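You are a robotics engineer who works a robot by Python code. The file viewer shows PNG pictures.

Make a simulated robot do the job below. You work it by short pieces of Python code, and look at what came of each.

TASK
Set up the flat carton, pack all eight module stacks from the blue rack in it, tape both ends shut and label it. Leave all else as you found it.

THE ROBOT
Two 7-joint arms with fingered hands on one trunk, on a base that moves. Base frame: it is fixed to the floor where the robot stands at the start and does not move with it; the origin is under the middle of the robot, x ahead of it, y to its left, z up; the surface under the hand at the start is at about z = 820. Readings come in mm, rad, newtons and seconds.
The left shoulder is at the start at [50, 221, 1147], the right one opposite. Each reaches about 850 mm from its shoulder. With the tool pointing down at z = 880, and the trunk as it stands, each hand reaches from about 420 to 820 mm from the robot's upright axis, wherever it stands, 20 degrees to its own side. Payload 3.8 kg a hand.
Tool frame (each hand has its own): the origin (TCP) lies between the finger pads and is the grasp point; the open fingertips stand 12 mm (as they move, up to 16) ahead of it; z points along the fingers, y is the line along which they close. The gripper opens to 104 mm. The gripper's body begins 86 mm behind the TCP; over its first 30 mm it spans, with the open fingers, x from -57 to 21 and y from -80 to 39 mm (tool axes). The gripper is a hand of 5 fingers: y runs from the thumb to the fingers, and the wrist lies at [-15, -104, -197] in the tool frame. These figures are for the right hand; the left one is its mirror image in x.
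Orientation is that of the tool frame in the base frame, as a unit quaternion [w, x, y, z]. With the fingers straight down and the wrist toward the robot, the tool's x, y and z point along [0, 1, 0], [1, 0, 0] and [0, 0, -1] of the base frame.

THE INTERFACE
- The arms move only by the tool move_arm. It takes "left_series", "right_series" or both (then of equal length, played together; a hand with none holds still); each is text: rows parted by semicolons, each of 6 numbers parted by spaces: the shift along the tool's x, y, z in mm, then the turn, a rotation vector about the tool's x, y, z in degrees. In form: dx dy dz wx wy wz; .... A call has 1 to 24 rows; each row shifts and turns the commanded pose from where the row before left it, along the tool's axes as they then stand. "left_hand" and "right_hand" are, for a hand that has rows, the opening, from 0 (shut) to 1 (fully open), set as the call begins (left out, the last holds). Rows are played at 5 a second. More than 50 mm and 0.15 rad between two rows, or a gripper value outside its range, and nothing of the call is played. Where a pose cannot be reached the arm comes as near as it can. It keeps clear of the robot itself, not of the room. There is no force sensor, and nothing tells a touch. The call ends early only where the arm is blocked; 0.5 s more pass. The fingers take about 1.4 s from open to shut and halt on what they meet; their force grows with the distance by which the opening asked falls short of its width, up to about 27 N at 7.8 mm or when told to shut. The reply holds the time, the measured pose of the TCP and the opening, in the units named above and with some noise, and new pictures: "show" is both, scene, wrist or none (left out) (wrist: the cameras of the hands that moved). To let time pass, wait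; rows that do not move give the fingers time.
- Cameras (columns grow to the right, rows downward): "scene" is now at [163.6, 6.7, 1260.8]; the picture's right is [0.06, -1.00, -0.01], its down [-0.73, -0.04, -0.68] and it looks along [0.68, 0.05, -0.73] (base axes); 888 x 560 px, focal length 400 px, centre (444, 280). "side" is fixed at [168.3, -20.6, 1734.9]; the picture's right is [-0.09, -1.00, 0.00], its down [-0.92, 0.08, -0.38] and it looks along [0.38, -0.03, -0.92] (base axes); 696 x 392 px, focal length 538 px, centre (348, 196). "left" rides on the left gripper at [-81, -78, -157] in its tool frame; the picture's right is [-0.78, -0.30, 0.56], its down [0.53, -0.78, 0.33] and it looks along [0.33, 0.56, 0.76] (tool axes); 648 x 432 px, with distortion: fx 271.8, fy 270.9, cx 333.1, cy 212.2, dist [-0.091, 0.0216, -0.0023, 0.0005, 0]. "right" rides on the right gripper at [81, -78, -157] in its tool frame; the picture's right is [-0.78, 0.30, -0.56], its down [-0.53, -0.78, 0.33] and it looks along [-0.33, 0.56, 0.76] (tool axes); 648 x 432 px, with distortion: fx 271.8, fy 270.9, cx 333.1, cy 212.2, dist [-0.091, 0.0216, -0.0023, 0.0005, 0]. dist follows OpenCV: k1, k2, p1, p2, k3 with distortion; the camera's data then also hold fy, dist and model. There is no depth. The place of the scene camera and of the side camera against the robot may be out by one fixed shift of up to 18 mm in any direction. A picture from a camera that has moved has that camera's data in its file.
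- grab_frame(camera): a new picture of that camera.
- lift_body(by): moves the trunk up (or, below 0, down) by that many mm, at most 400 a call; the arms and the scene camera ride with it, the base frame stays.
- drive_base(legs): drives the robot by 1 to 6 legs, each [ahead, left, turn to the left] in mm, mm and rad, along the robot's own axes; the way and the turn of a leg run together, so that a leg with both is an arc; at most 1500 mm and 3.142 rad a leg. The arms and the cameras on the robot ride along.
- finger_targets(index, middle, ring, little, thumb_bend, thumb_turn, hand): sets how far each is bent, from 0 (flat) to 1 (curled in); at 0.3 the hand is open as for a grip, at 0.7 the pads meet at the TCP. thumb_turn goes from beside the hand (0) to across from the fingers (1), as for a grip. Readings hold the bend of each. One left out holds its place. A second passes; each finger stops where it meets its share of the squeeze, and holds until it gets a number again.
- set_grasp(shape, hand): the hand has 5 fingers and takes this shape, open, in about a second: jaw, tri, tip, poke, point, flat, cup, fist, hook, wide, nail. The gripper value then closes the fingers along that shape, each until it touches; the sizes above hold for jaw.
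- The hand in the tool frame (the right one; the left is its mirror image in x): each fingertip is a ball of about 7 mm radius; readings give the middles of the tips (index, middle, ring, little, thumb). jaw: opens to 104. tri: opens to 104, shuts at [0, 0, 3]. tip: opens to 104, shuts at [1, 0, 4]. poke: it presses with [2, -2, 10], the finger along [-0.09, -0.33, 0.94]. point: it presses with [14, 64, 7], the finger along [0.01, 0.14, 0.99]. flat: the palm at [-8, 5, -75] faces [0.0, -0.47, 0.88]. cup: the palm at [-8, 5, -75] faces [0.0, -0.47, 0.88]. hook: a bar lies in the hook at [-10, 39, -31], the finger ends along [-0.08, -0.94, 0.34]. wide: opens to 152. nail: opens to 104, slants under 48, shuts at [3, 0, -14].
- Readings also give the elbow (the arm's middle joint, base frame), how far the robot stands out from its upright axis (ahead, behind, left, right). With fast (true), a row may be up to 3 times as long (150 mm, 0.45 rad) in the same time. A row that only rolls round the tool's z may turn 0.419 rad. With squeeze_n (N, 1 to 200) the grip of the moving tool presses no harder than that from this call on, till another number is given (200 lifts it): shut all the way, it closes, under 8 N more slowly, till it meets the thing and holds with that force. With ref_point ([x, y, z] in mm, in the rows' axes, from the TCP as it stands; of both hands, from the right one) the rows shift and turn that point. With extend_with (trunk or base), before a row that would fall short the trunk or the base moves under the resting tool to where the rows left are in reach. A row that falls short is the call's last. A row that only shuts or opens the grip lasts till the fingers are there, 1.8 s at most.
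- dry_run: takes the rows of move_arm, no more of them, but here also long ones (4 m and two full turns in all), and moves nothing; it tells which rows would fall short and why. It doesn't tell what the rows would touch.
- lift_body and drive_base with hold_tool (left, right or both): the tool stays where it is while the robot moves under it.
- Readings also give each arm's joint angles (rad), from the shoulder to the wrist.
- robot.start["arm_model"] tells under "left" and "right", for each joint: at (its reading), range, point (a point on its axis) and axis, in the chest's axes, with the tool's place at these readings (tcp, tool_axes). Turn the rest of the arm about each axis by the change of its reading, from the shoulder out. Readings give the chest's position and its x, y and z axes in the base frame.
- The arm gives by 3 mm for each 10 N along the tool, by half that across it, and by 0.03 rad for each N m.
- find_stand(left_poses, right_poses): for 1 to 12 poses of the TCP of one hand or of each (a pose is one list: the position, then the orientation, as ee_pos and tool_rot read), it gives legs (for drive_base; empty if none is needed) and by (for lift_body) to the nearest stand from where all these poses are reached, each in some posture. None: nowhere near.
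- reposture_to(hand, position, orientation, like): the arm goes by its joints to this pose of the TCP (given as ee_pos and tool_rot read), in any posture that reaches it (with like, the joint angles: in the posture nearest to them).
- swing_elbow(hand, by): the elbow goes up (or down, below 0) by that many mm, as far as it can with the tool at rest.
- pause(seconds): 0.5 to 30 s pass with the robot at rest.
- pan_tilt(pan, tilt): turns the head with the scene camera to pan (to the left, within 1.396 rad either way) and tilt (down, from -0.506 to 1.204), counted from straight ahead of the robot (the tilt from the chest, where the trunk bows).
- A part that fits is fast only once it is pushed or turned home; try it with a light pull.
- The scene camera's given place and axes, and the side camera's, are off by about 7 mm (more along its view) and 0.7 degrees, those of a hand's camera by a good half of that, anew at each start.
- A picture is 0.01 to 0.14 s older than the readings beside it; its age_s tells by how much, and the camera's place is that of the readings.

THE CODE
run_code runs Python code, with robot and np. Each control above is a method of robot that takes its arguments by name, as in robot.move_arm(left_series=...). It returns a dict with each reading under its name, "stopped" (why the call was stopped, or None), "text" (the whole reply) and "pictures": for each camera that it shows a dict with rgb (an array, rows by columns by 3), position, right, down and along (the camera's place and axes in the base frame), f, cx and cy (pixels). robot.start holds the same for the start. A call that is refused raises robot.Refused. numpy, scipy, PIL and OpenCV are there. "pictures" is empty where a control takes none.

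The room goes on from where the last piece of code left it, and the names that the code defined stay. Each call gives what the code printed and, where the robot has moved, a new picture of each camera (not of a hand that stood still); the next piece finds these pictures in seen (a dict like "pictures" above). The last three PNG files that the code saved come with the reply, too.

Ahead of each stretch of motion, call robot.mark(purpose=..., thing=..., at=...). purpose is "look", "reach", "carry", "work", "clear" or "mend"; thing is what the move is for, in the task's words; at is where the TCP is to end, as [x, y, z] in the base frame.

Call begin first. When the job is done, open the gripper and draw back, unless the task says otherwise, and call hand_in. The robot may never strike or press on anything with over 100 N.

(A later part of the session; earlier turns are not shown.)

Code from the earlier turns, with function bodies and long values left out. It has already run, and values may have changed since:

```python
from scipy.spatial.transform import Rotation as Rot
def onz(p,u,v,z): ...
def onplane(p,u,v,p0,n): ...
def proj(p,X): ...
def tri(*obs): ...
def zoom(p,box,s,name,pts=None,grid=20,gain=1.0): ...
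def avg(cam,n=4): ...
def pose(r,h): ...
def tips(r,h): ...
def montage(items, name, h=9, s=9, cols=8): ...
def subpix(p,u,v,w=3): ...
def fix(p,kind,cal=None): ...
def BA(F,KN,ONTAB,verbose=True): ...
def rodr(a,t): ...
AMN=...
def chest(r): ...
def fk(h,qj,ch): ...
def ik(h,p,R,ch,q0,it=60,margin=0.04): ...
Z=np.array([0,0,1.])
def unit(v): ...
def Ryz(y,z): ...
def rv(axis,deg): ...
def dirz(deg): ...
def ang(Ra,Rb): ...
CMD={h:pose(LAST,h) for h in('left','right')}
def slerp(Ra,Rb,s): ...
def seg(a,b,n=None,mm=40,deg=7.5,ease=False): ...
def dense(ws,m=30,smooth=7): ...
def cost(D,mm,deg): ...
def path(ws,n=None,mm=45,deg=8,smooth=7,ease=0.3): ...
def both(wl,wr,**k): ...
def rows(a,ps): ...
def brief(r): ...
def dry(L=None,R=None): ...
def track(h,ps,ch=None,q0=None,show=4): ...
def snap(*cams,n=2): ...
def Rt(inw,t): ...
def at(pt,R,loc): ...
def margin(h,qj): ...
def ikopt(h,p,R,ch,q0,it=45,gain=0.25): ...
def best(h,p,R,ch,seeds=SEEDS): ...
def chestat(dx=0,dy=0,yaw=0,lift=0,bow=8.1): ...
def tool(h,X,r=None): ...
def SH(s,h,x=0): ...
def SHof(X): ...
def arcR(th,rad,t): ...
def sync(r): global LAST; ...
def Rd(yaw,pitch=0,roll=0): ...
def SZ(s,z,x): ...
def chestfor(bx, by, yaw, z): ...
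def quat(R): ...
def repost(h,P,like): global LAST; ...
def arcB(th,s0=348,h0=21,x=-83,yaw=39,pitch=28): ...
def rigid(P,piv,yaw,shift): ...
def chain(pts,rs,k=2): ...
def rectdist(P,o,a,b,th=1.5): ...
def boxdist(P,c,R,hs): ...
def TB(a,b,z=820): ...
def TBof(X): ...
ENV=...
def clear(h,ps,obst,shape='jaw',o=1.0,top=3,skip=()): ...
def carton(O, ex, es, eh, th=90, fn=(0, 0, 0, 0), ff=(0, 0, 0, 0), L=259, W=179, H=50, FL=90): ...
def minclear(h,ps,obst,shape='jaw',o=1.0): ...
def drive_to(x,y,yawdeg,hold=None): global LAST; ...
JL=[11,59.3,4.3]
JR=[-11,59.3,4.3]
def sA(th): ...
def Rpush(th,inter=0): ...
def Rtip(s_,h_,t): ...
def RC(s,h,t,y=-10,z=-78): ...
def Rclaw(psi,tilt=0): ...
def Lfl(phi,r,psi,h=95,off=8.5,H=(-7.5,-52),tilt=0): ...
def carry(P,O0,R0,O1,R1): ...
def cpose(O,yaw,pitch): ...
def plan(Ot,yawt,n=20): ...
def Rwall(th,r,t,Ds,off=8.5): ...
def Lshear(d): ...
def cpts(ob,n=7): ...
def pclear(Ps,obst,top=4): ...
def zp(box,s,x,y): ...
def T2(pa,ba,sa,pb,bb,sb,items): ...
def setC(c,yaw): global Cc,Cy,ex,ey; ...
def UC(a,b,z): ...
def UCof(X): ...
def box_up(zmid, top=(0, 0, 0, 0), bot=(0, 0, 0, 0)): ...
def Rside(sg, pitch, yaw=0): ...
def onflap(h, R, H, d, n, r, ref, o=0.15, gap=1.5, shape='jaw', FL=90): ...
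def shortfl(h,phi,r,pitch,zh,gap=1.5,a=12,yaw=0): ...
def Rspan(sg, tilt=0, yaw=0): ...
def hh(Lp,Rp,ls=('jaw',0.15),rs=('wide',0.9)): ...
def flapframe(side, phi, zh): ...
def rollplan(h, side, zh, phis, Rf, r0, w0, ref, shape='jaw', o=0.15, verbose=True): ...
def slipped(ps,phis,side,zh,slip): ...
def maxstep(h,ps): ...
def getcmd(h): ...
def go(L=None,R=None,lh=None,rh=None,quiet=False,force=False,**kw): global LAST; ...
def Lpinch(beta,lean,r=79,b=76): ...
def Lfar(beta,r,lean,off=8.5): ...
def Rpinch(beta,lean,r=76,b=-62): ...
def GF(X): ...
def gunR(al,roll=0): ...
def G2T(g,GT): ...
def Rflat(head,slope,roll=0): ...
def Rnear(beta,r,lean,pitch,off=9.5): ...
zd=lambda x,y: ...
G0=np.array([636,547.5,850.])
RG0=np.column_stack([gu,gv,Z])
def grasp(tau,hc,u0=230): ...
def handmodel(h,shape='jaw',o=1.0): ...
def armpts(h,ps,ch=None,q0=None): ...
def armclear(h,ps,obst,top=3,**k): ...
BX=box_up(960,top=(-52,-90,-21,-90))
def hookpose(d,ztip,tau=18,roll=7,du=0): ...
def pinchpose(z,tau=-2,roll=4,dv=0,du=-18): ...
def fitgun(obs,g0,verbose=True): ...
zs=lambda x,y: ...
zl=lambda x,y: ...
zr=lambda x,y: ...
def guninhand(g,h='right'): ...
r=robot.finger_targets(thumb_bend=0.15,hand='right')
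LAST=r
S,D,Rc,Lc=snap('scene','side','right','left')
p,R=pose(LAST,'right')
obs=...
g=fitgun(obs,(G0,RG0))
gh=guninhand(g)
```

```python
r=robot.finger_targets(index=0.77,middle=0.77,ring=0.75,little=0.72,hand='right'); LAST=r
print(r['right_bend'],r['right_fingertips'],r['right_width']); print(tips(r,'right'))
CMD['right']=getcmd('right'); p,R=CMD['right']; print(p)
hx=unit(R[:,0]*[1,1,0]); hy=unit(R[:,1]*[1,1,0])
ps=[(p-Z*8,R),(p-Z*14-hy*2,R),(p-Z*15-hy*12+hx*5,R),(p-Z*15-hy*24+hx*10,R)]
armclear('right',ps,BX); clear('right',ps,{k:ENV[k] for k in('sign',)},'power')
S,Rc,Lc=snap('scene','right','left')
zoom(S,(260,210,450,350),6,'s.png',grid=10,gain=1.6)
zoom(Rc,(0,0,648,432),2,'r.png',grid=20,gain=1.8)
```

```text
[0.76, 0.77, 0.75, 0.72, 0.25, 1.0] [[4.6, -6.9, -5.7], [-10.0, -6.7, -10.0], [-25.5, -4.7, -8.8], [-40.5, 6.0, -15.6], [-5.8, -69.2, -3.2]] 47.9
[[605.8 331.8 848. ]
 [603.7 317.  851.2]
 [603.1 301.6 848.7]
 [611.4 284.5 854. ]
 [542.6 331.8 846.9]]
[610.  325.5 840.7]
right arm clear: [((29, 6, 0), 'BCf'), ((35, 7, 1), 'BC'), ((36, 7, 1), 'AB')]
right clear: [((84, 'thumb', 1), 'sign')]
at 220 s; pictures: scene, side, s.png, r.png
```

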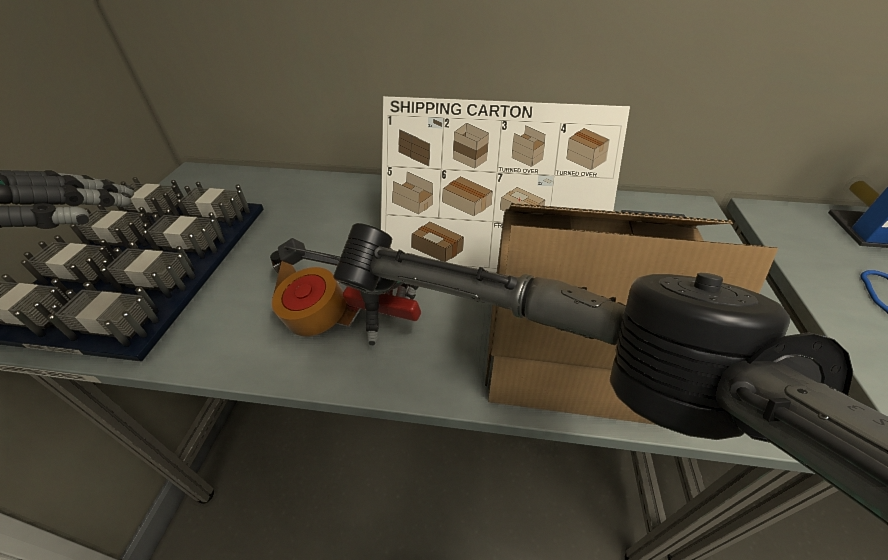

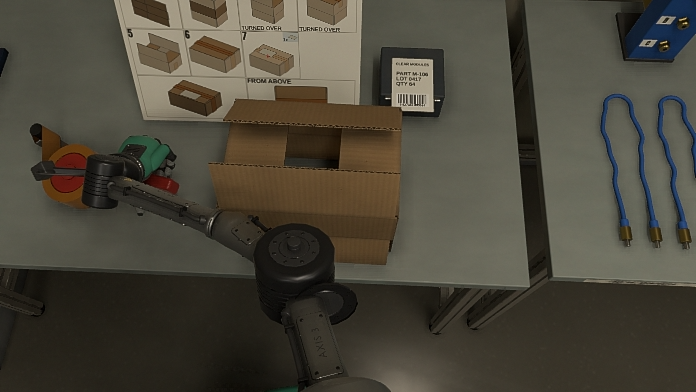

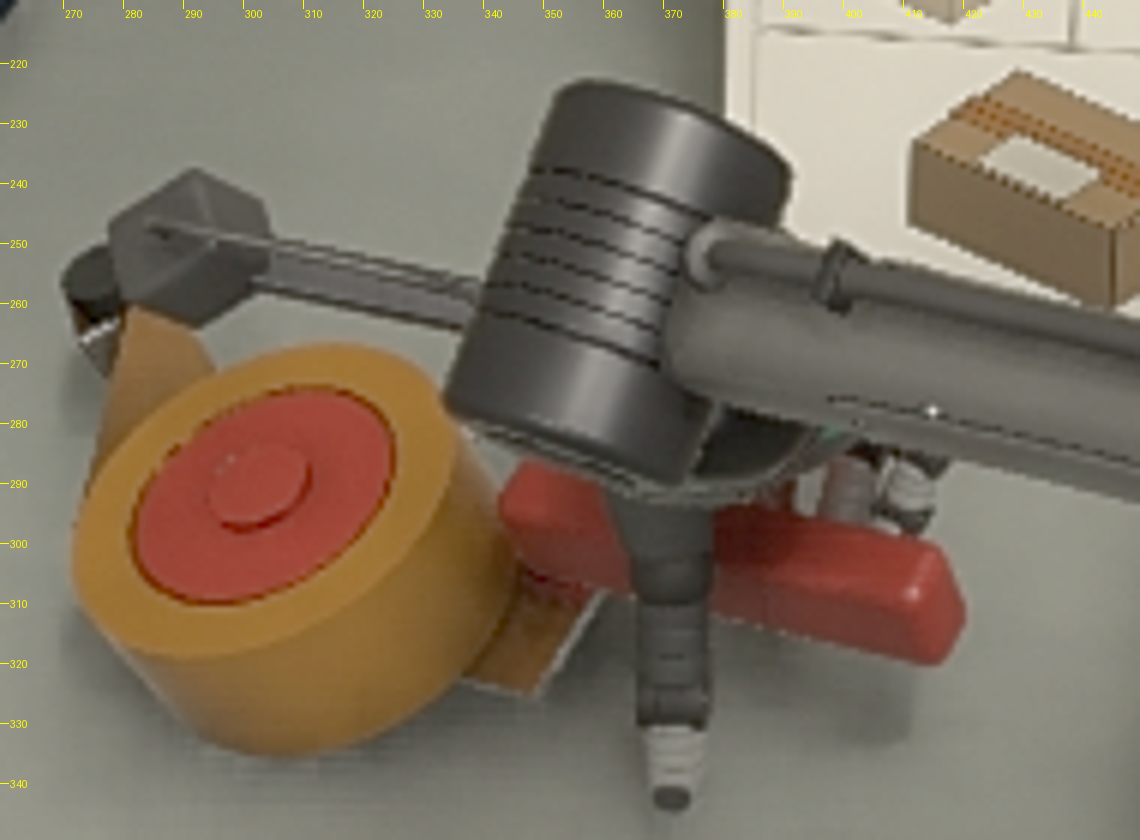

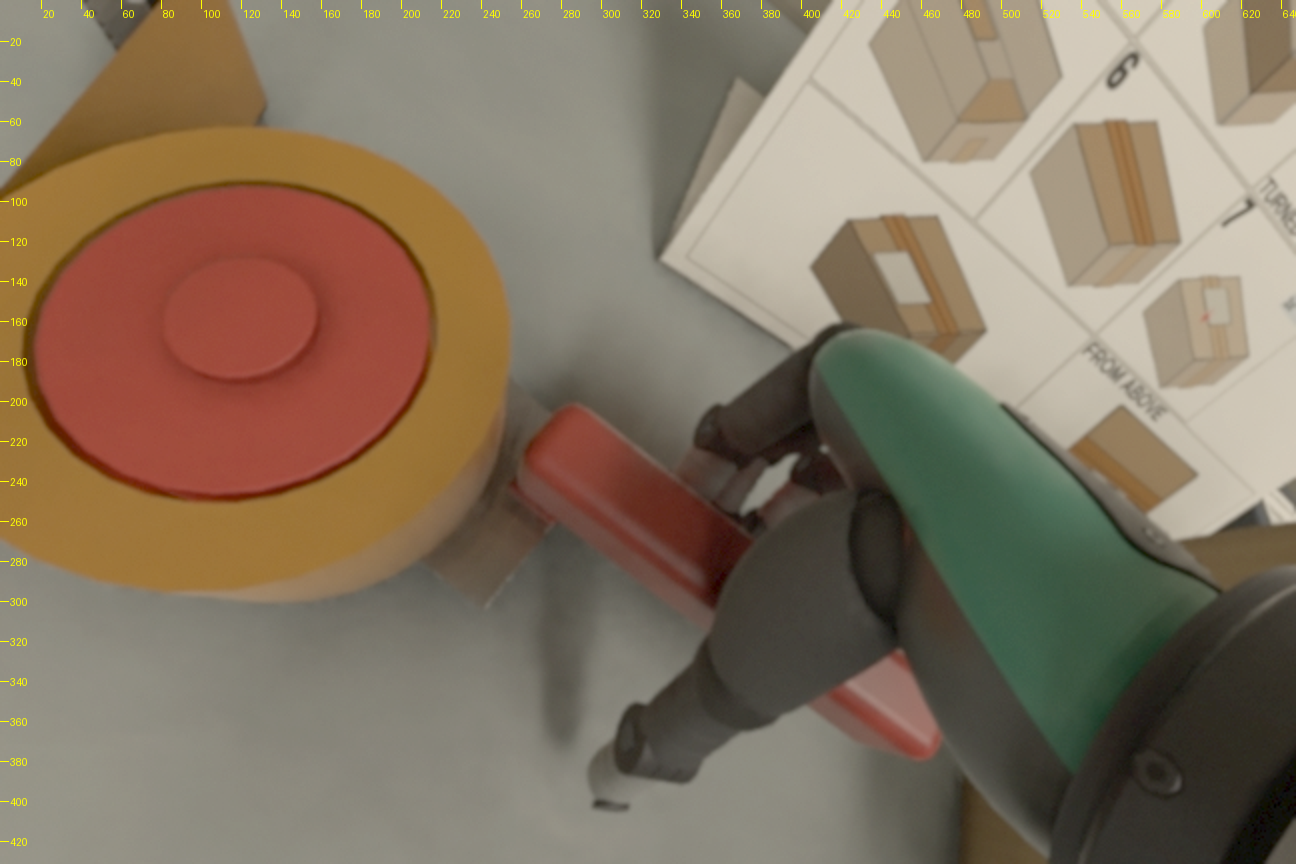

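```python
r=go(R=ps)
print(r['right_bend'],r['right_fingertips'],r['right_width']); print(tips(r,'right'))
S,Rc,Lc=snap('scene','right','left')
zoom(S,(260,210,450,350),6,'s.png',grid=10,gain=1.6)
zoom(Rc,(0,0,648,432),2,'r.png',grid=20,gain=1.8)
zoom(Lc,(320,40,500,230),5,'l.png',grid=20,gain=1.8)
```

```text
left [ 452.8  623.2 1073.5] err [ 0.3  0.6 -1.2] 0.0deg w 0.0 q [1.08, 1.56, -0.95, 1.79, 2.03, -0.97, -0.66] elb [29.0, 722.0, 1235.0]
right [589.3 339.  825.3] err [ 1.4 -0.2 -0.4] 0.3deg w 55.6 q [1.13, -0.0, -1.47, 1.01, 0.48, -1.21, 1.49] elb [332.0, 47.0, 1097.0]
t 221.3 stopped None chest [13.0, 204.3, 1235.2] base [25.8, 207.3, 0.102]
[0.75, 0.77, 0.75, 0.72, 0.1, 1.0] [[5.9, -3.4, -4.8], [-10.0, -6.7, -10.0], [-25.5, -4.7, -8.8], [-40.5, 6.0, -15.6], [-5.7, -72.4, -4.7]] 55.6
[[587.  345.  830.6]
 [581.3 329.4 834.7]
 [580.7 313.9 832.3]
 [589.  296.9 837.5]
 [517.  344.6 831.8]]
at 221 s; pictures: scene, right, side, s.png, r.png, l.png
```

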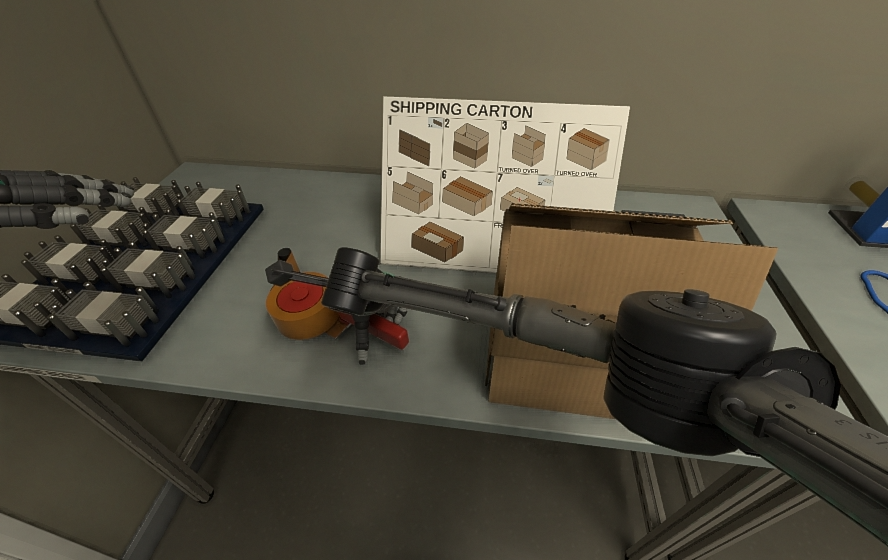

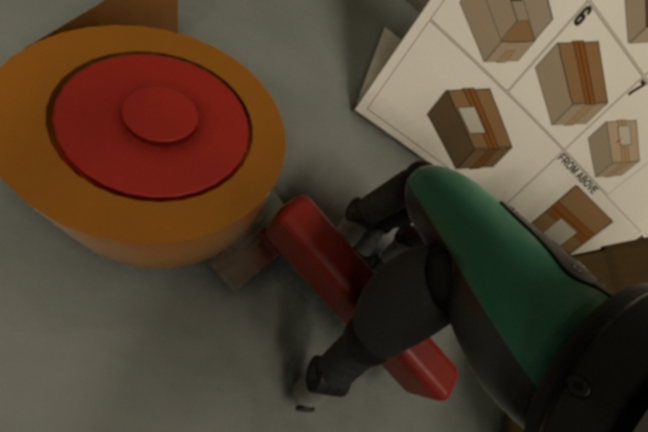

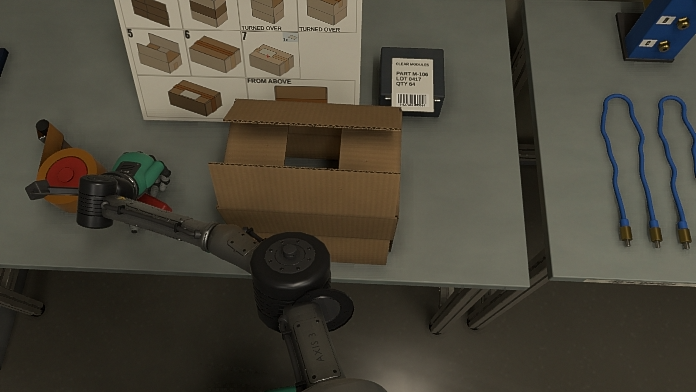

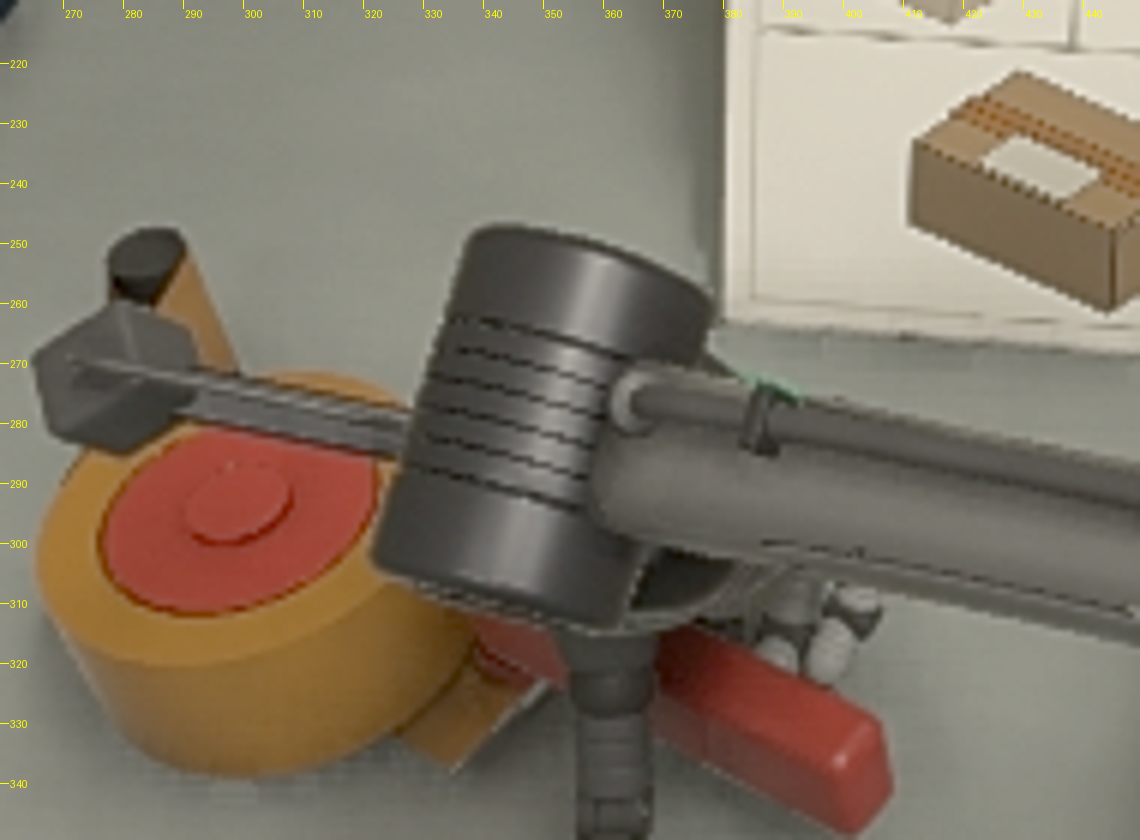

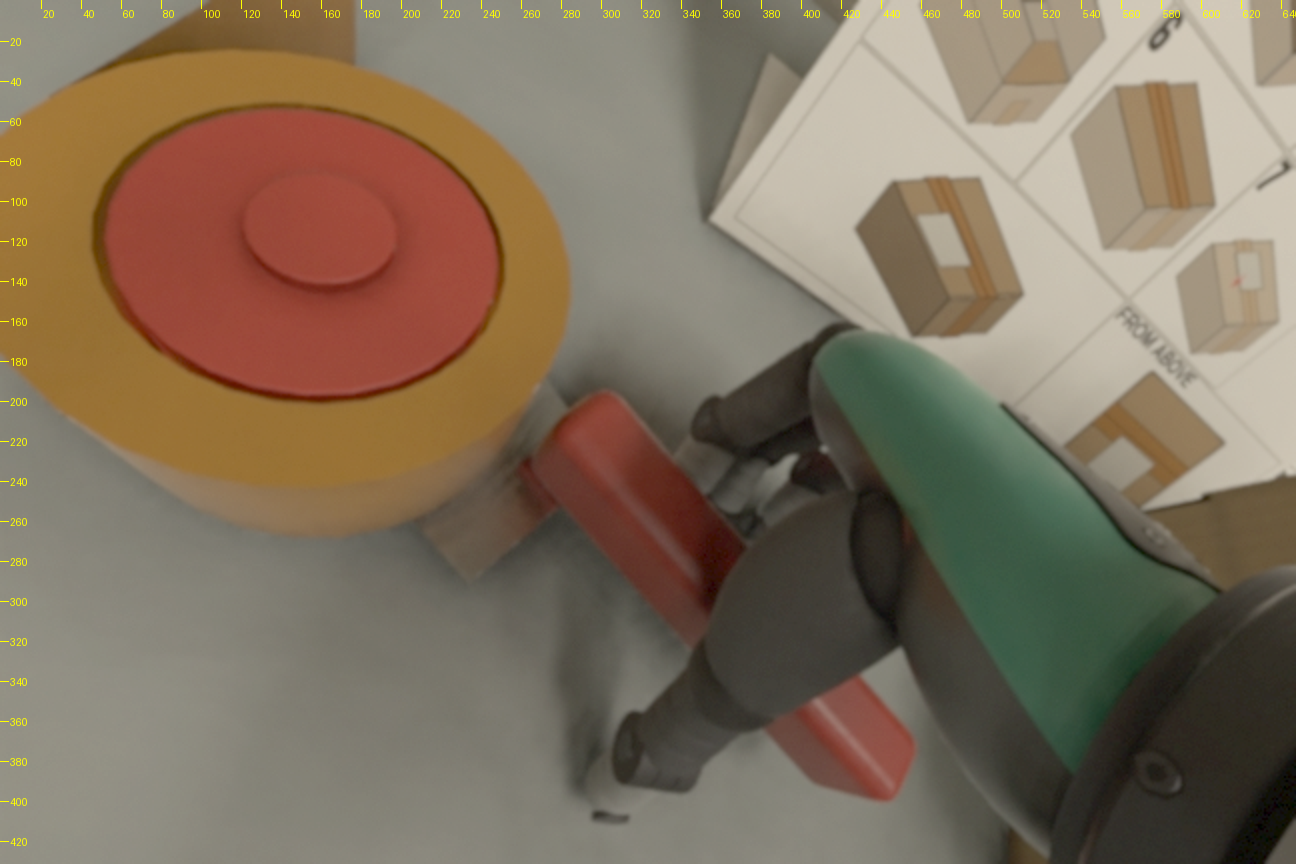

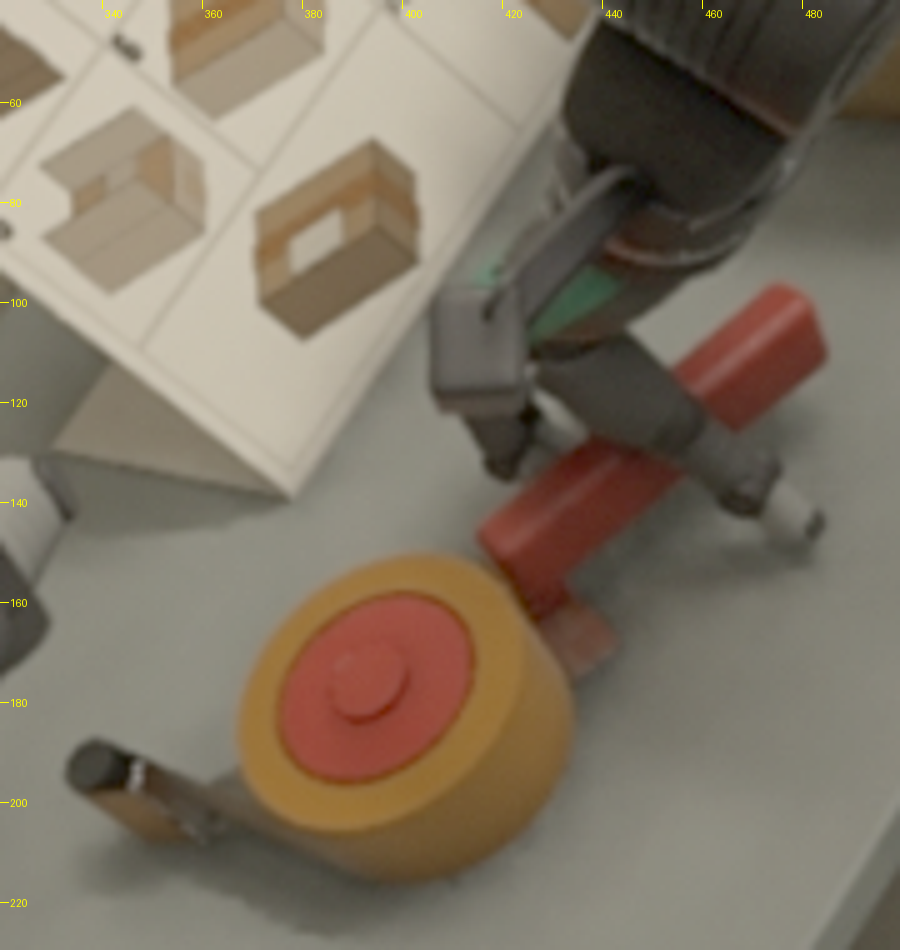

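```python
obs=[('roller',(S,*zp((260,210,450,350),6,147,252))),('roller',(Lc,*zp((320,40,500,230),5,97,765))),
     ('hub',(S,*zp((260,210,450,350),6,238,498))),('hub',(Lc,*zp((320,40,500,230),5,367,677))),('hub',(Rc,*zp((0,0,648,432),2,321,228))),
     ('plate',(S,*zp((260,210,450,350),6,455,770))),('plate',(Rc,*zp((0,0,648,432),2,472,582))),('plate',(Lc,*zp((320,40,500,230),5,620,643)))]
g=fitgun(obs,g); print(g[0],np.round(g[1],3).tolist())
gh=guninhand(g)
def HX(u,dv=0,w=15): 
    a=np.radians(7.5); return np.array([230+(u-230)*np.cos(a)-dv*np.sin(a),(u-230)*np.sin(a)+dv*np.cos(a),w])
for u in(170,200,230,260,290):
    X=HX(u); print(u,g[0]+g[1]@X,gh[0]+gh[1]@X)
def hb(g,w0=0,w1=30,hw=11): return [g[0]+g[1]@HX(u,dv,w) for u in(168,200,230,260,291) for dv in(-hw,hw) for w in(w0,w1)]
for pic,box,s,nm in((S,(300,270,430,370),9,'s.png'),(Rc,(230,160,480,420),4.5,'r.png'),(Lc,(390,70,510,190),8,'l.png')):
    zoom(pic,box,s,nm,pts=[np.ravel(proj(pic,X)) for X in hb(g)+list(tips(LAST,'right'))],gain=1.8,grid=10)
```

```text
[('roller', [-0.0, 0.8]), ('roller', [-0.9, -0.4]), ('hub', [-0.0, 0.6]), ('hub', [0.7, 0.0]), ('hub', [-0.0, -0.9]), ('plate', [2.1, 1.9]), ('plate', [0.2, -0.0]), ('plate', [1.3, 1.2])]
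[712.5 509.1 851.8] [[-0.644, 0.764, -0.051], [-0.765, -0.642, 0.049], [0.005, 0.07, 0.998]]
170 [596.  384.4 867. ] [ 49.   -1.9 -38. ]
200 [579.9 359.1 867.4] [ 21.5 -13.9 -40.2]
230 [563.7 333.9 867.8] [ -5.9 -25.8 -42.3]
260 [547.6 308.6 868.2] [-33.4 -37.7 -44.5]
290 [531.4 283.3 868.6] [-60.8 -49.6 -46.6]
at 221 s; pictures: s.png, r.png, l.png
```

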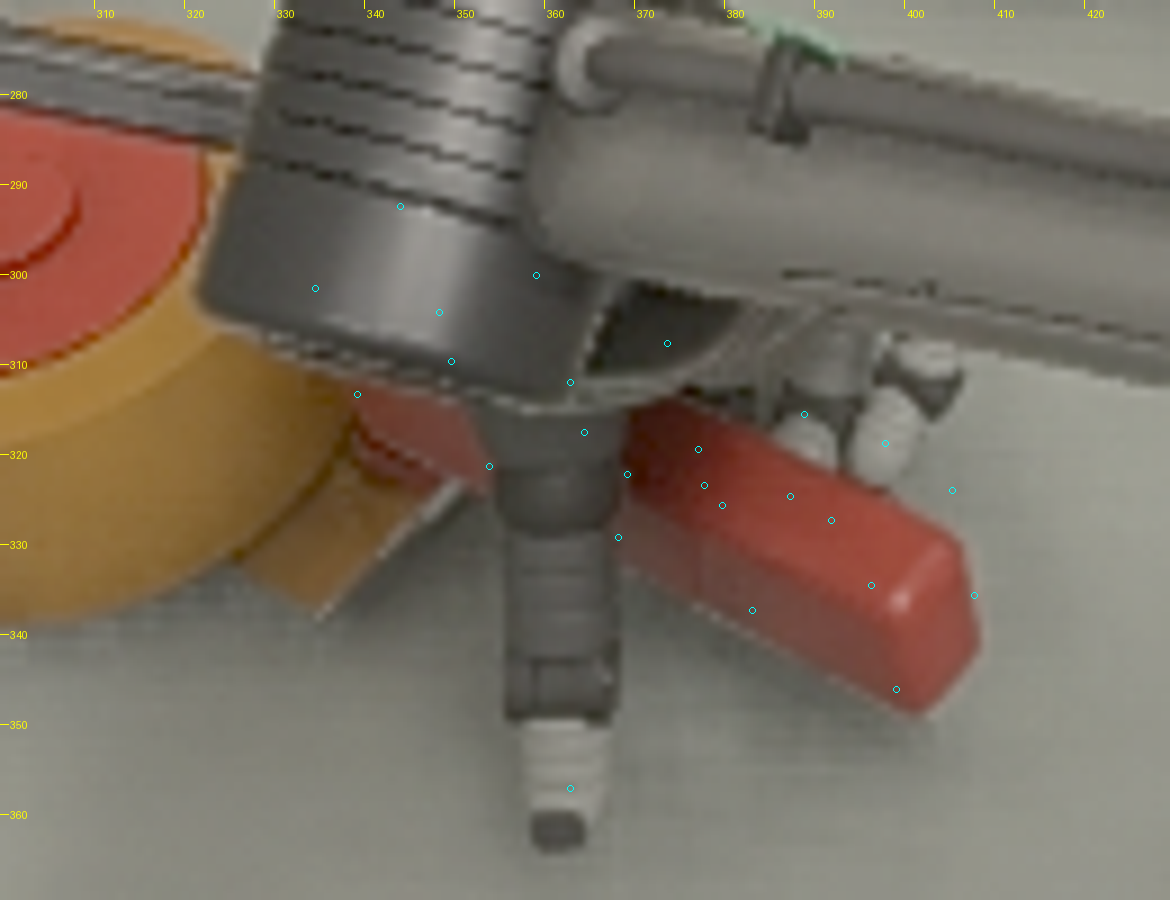

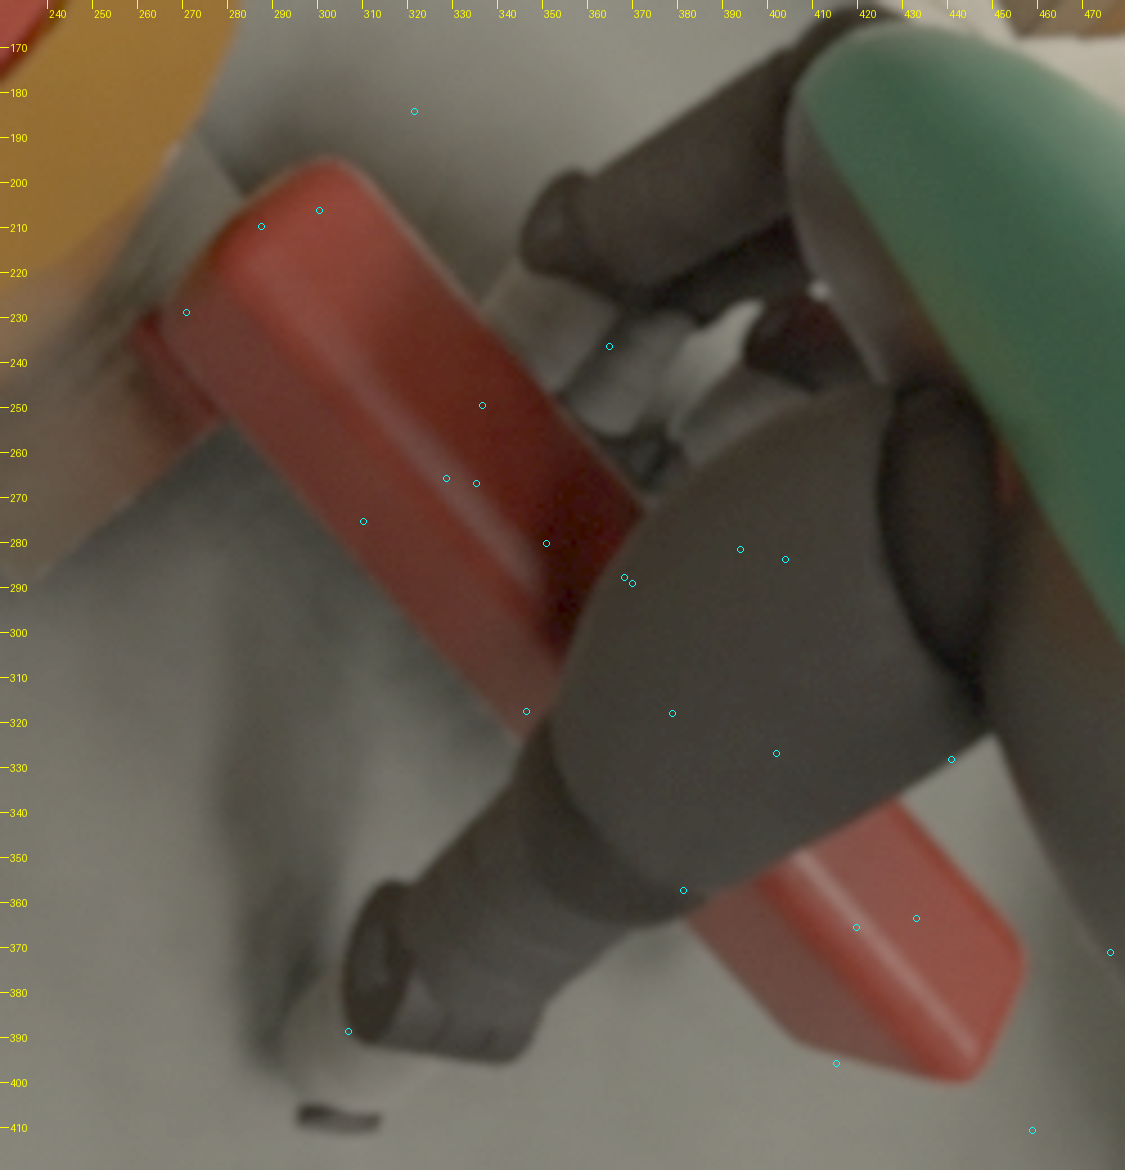

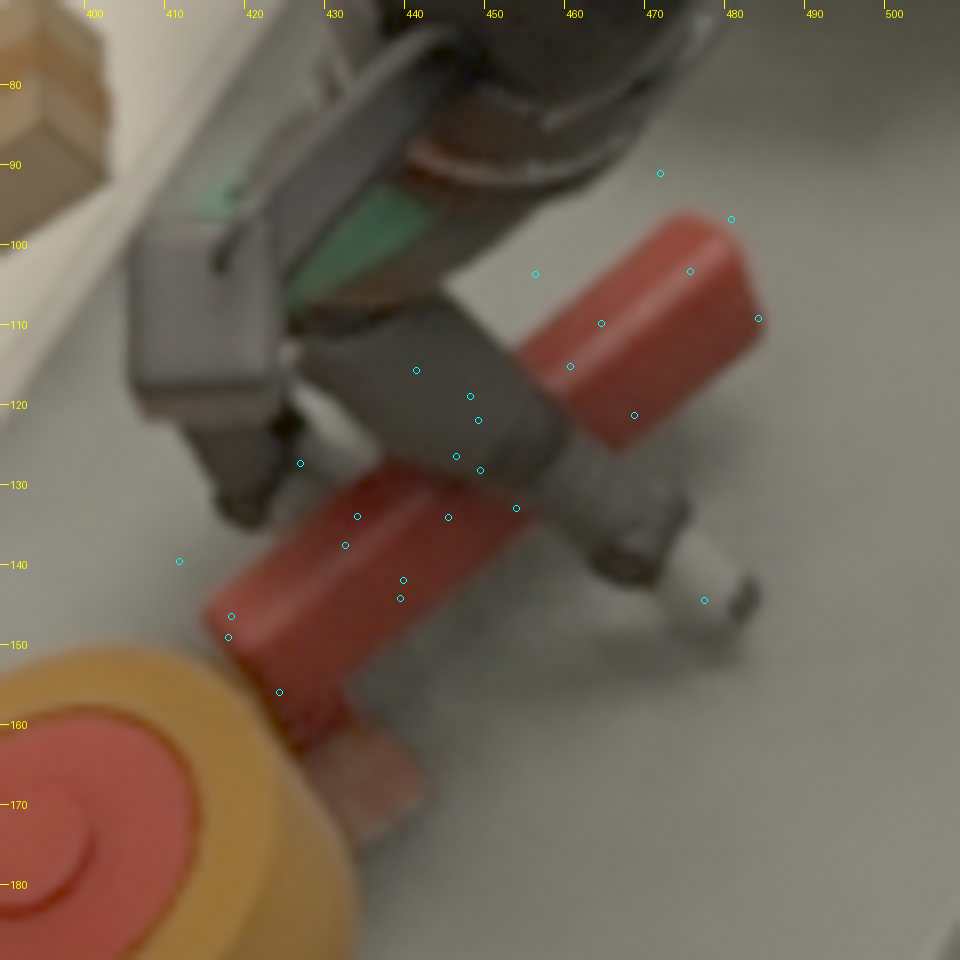

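```python
def HX(u,dv=0,w=0): 
    a=np.radians(7.5); return np.array([230+(u-230)*np.cos(a)-dv*np.sin(a),(u-230)*np.sin(a)+dv*np.cos(a),w])
def knife(u=205,pitch=28,roll=8,depth=15,slant=0):
    a=np.radians(7.5+slant); hu=np.array([np.cos(a),np.sin(a),0]); hv=np.array([-np.sin(a),np.cos(a),0]); w=np.array([0,0,1.])
    R=np.column_stack([-hu,hv,-w])
    R=Rot.from_rotvec(hv*np.radians(pitch)).as_matrix()@R
    if R[2,0]<0: R=Rot.from_rotvec(-2*hv*np.radians(pitch)).as_matrix()@R
    R=Rot.from_rotvec(hu*np.radians(roll)).as_matrix()@R
    return (HX(u)+R[:,2]*depth,R)
GT=knife(); print(GT[0],np.round(GT[1],2))
print(JL,JR)
gflat=(np.r_[g[0][:2],850],np.column_stack([unit(g[1][:,0]*[1,1,0]),np.cross(Z,unit(g[1][:,0]*[1,1,0])),Z]))
Pk=G2T(gflat,GT); print(Pk[0],np.round(Pk[1],2))
ps=path([CMD['right'],Pk]); track('right',ps); armclear('right',ps,BX)
for nm,X in dict(mid=(-11,104,-17),ring=(-33,95,-20),lit=(-56,69,-29),th=(0,-40,3),thc=(0,-15,4),idx=(6,35,5)).items(): print(nm,Pk[0]+Pk[1]@np.array(X))
```

```text
[198.   -2.4 -13.1] [[-0.9 -0.1 -0.5]
 [-0.2  1.   0.1]
 [ 0.5  0.1 -0.9]]
[11, 59.3, 4.3] [-11, 59.3, 4.3]
[583.3 359.1 836.9] [[ 0.4  0.8  0.4]
 [ 0.8 -0.5  0.3]
 [ 0.5  0.1 -0.9]]
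right 0 [587.1 342.6 827.7] [1.11, 0.02, -1.47, 1.07, 0.4, -1.22, 1.62] e 0 0 elb [ 327.   39. 1090.] wr [ 475.  325. 1020.]
right 4 [583.3 359.1 836.9] [0.98, 0.02, -1.46, 1.18, 0.01, -1.3, 2.2] e 0 0 elb [ 307.   37. 1058.] wr [419. 338. 988.]
right arm clear: [((44, 6, 0), 'BCf'), ((46, 6, 0), 'BC'), ((47, 6, 0), 'AB')]
mid [659.4 289.5 861.1]
ring [641.6 276.2 852.3]
lit [607.  269.2 845.8]
th [551.  381.4 828.7]
thc [572.2 368.5 831.3]
idx [616.8 346.8 840.2]
at 221 s; pictures: none, as the robot has not moved
```

```python
def tapekeys(GT,zt=1011,a=0):
    K=[((a,-144,zt-55),110),((a,-144,zt-5),105),((a,-131,zt+11),95),((a,-60,zt+11),80),((a,60,zt+11),75),((a,131,zt+11),65),((a,144,zt-5),55),((a,144,zt-60),52),((a,150,zt-60),85)]
    return [G2T((UC(*x),gunR(al)),GT) for x,al in K]
ch0=chest(LAST)
for th in(30,40):
  for lift in(0,80,140):
    ch=(ch0[0]+Z*lift,ch0[1]); ks=tapekeys(knife(pitch=th,depth=22)); 
    print('pitch',th,'lift',lift)
    q,m=best('right',*ks[3],ch)[:2]
    for nm,sq in(('back',ks[3::-1]),('fwd',ks[3:])):
        ps_=path(sq,smooth=1); qq,w,mm=track('right',ps_,ch=ch,q0=q,show=0); print('  ',nm,np.round(q,2).tolist(),np.round(qq,2).tolist(),round(w,2),round(mm,2))
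print(AMN['right']['rg'].tolist())
for k in ks: print(k[0],np.round(k[1][:,2],2), k[0]+k[1]@[-15,-104,-197])
```

```text
pitch 30 lift 0
   back [1.02, 1.3, -0.49, 2.14, -1.72, 1.15, 1.97] [1.34, 1.94, -1.41, 1.88, -0.16, 0.69, 0.57] 0.0 0.38
   fwd [1.02, 1.3, -0.49, 2.14, -1.72, 1.15, 1.97] [1.29, 0.81, -1.05, 2.06, -2.27, 1.11, 2.44] 0.01 0.37
pitch 30 lift 80
   back [0.6, 1.36, -0.33, 2.22, -1.85, 0.94, 1.98] [1.4, 1.88, -1.66, 1.84, 0.01, 0.66, 0.26] 0.04 0.3
   fwd [0.6, 1.36, -0.33, 2.22, -1.85, 0.94, 1.98] [1.03, 0.8, -1.01, 2.06, -2.48, 1.02, 2.42] 0.01 0.3
pitch 30 lift 140
   back [0.39, 1.37, -0.31, 2.23, -1.98, 0.79, 2.0] [1.43, 1.8, -1.85, 1.76, 0.18, 0.67, 0.0] 0.1 0.3
   fwd [0.39, 1.37, -0.31, 2.23, -1.98, 0.79, 2.0] [0.87, 0.77, -1.0, 2.02, -2.61, 0.92, 2.41] 0.01 0.16
pitch 40 lift 0
   back [1.35, 1.26, -0.8, 2.04, -1.62, 1.28, 2.05] [1.27, 1.89, -1.27, 1.81, -0.33, 0.81, 0.86] 0.0 0.48
   fwd [1.35, 1.26, -0.8, 2.04, -1.62, 1.28, 2.05] [1.47, 0.8, -1.18, 1.96, -2.06, 1.14, 2.49] 0.01 0.43
pitch 40 lift 80
   back [0.89, 1.29, -0.56, 2.13, -1.77, 1.14, 2.04] [1.11, 1.85, -1.37, 1.78, -0.12, 0.73, 0.53] 0.01 0.39
   fwd [0.89, 1.29, -0.56, 2.13, -1.77, 1.14, 2.04] [1.17, 0.78, -1.08, 1.98, -2.27, 1.09, 2.46] 0.01 0.39
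pitch 40 lift 140
   back [0.65, 1.3, -0.49, 2.16, -1.88, 1.01, 2.03] [1.06, 1.77, -1.47, 1.72, 0.03, 0.71, 0.3] 0.01 0.37
   fwd [0.65, 1.3, -0.49, 2.16, -1.88, 1.01, 2.03] [1.0, 0.76, -1.06, 1.96, -2.4, 1.01, 2.44] 0.01 0.34
[[-1.15192, 2.96706], [-0.40143, 2.56563], [-2.56563, 2.56563], [0.03491, 2.51327], [-2.86234, 2.86234], [-2.00713, 2.00713], [-3.00197, 3.00197]]
[ 525.3 -189.9 1134.4] [ 0.8  0.1 -0.6] [ 378.1 -318.1 1242.7]
[ 527.8 -174.3 1189.7] [ 0.8  0.1 -0.6] [ 382.1 -292.6 1310.6]
[ 535.  -129.2 1211.9] [ 0.8 -0.  -0.7] [ 392.9 -224.6 1355.3]
[ 553.9   -9.8 1210.5] [ 0.7 -0.2 -0.7] [ 418.2  -64.7 1379.1]
[ 575.2  124.8 1207.1] [ 0.7 -0.3 -0.6] [ 441.8   84.7 1381.6]
[ 591.2  226.  1196.2] [ 0.7 -0.4 -0.6] [ 462.8  216.7 1378.6]
[ 597.8  267.5 1164. ] [ 0.7 -0.5 -0.6] [ 474.4  290.  1348.7]
[ 599.1  275.5 1103.1] [ 0.7 -0.5 -0.5] [ 477.1  307.5 1287.4]
[ 584.1  181.2 1141.4] [ 0.7 -0.1 -0.7] [ 446.2  112.1 1302.8]
at 221 s; pictures: none, as the robot has not moved
```

```python
robot.mark(purpose='mend',thing='tape gun',at=Pk[0].round().tolist())
p,R=CMD['right']; hy=unit(R[:,1]*[1,1,0])
go(R=[(p+hy*7+Z*4,R),(p+hy*9+Z*13,R)],quiet=True)
r=robot.finger_targets(index=0.42,middle=0.05,ring=0.05,little=0.05,thumb_bend=0.42,hand='right'); LAST=r
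print(r['right_bend'],r['right_fingertips'],r['right_width']); print(tips(r,'right'))
S,Rc,Lc=snap('scene','right','left')
zoom(S,(260,210,450,370),6,'s.png',grid=10,gain=1.6)
zoom(Rc,(0,0,648,432),2,'r.png',grid=20,gain=1.8)
zoom(Lc,(320,40,500,230),5,'l.png',grid=20,gain=1.8)
```

```text
[0.48, 0.41, 0.4, 0.39, 0.42, 1.0] [[6.6, 34.6, 5.1], [-10.2, 43.3, 8.2], [-28.4, 45.1, 3.0], [-44.7, 50.9, -16.4], [-0.6, -39.8, 3.4]] 59.5
[[632.3 339.6 833.6]
 [638.1 321.9 828.9]
 [636.9 303.3 832.7]
 [640.4 284.8 850.6]
 [557.8 344.4 837.2]]
at 224 s; pictures: scene, right, side, s.png, r.png, l.png
```

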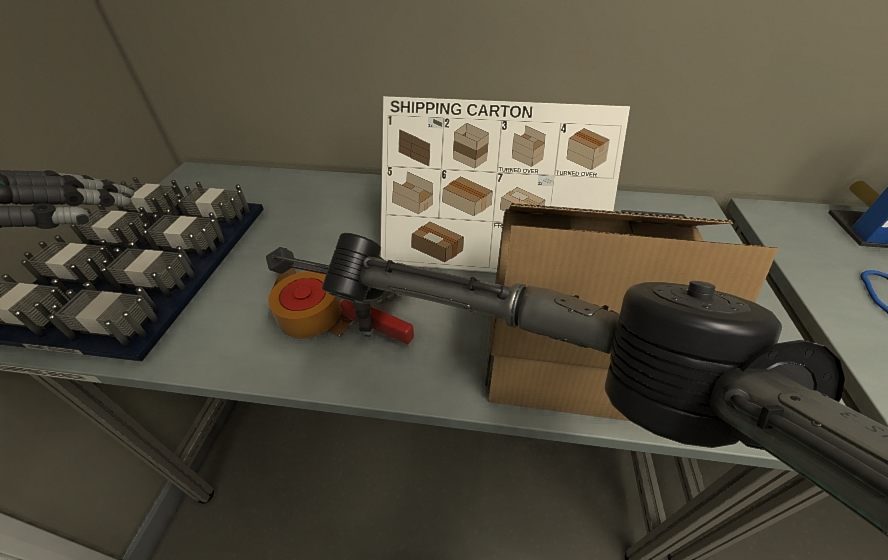

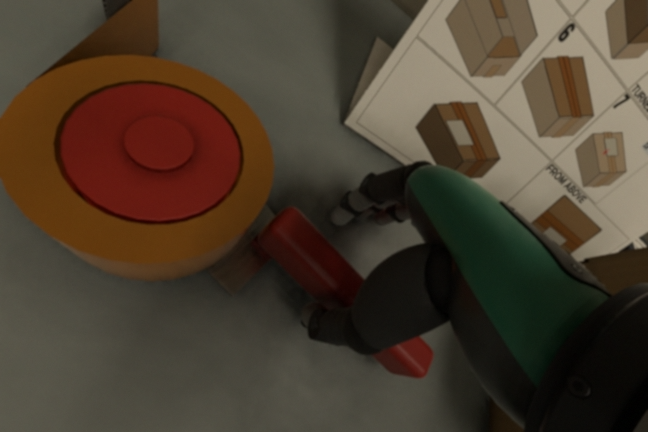

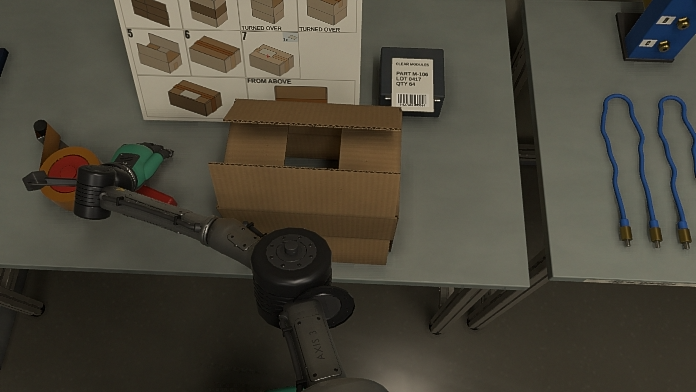

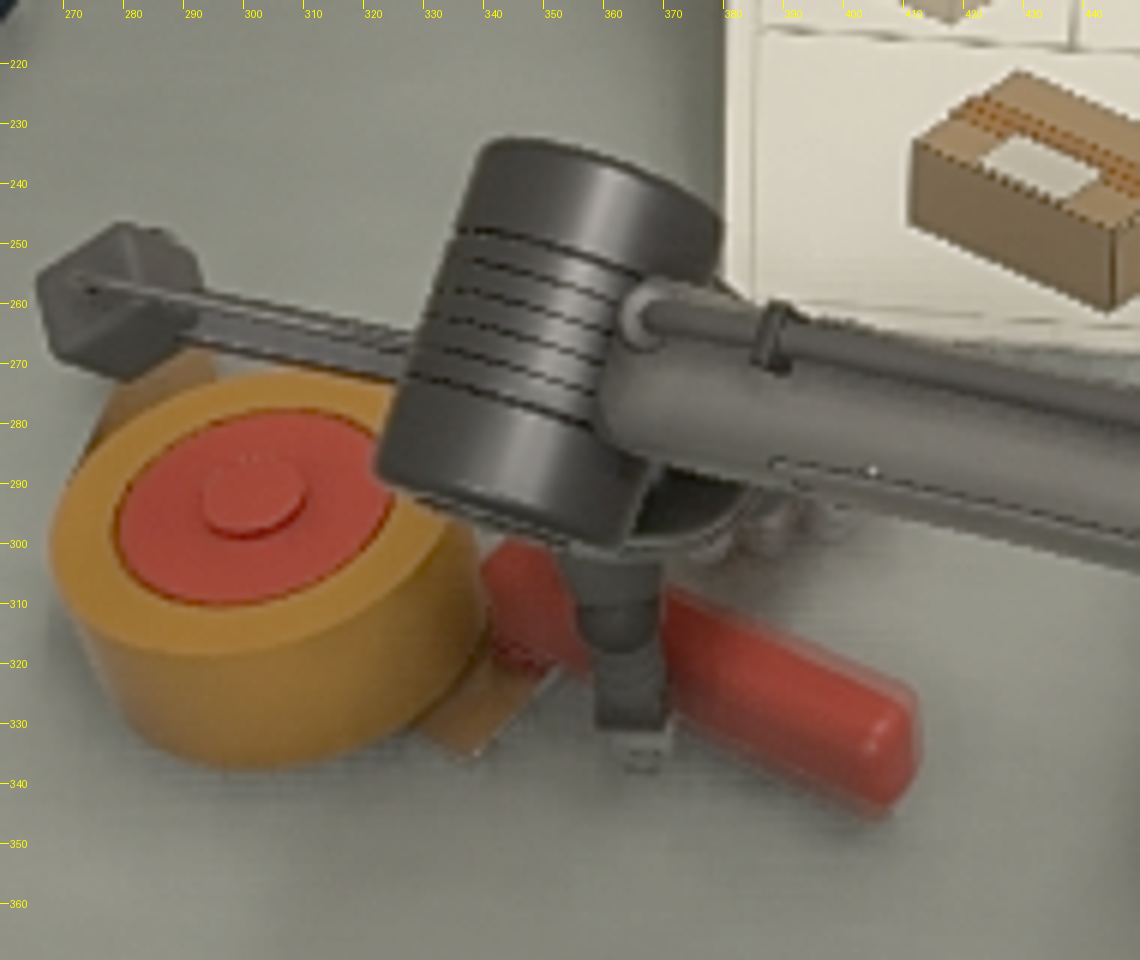

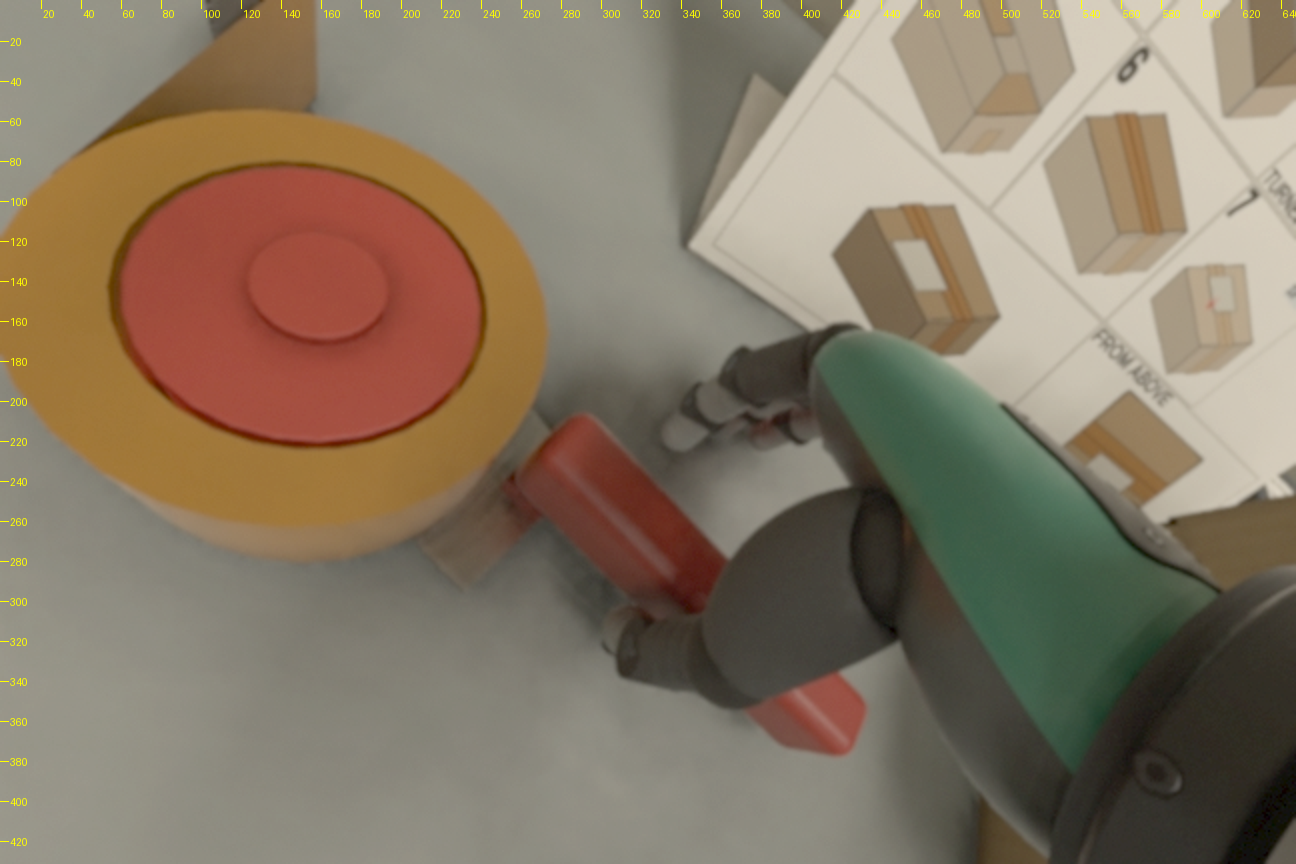

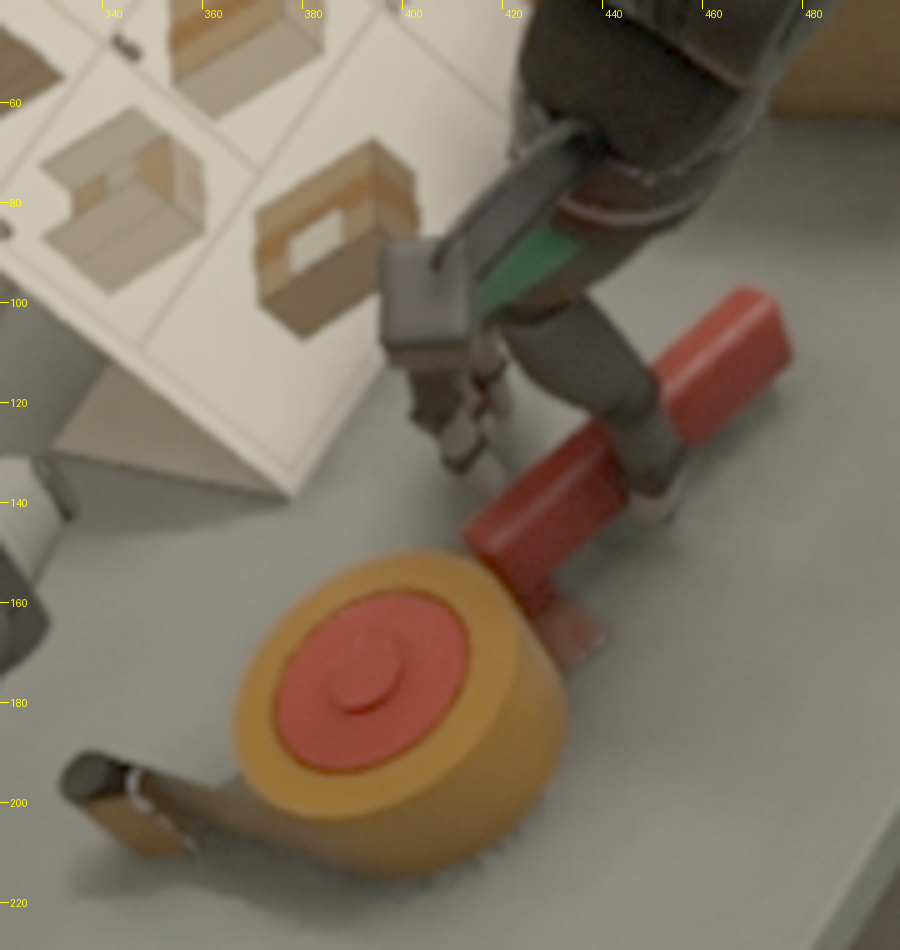

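```python
r=robot.grab_frame(camera='right'); print(r.get('right_bend'),r.get('right_fingertips'),r.get('time_s'))
S,Rc,Lc=snap('scene','right','left')
zoom(S,(260,210,450,370),6,'s.png',grid=10,gain=1.6)
zoom(Rc,(0,0,648,432),2,'r.png',grid=20,gain=1.8)
zoom(Lc,(320,40,500,230),5,'l.png',grid=20,gain=1.8)
```

```text
None None None
at 224 s; pictures: s.png, r.png, l.png
```

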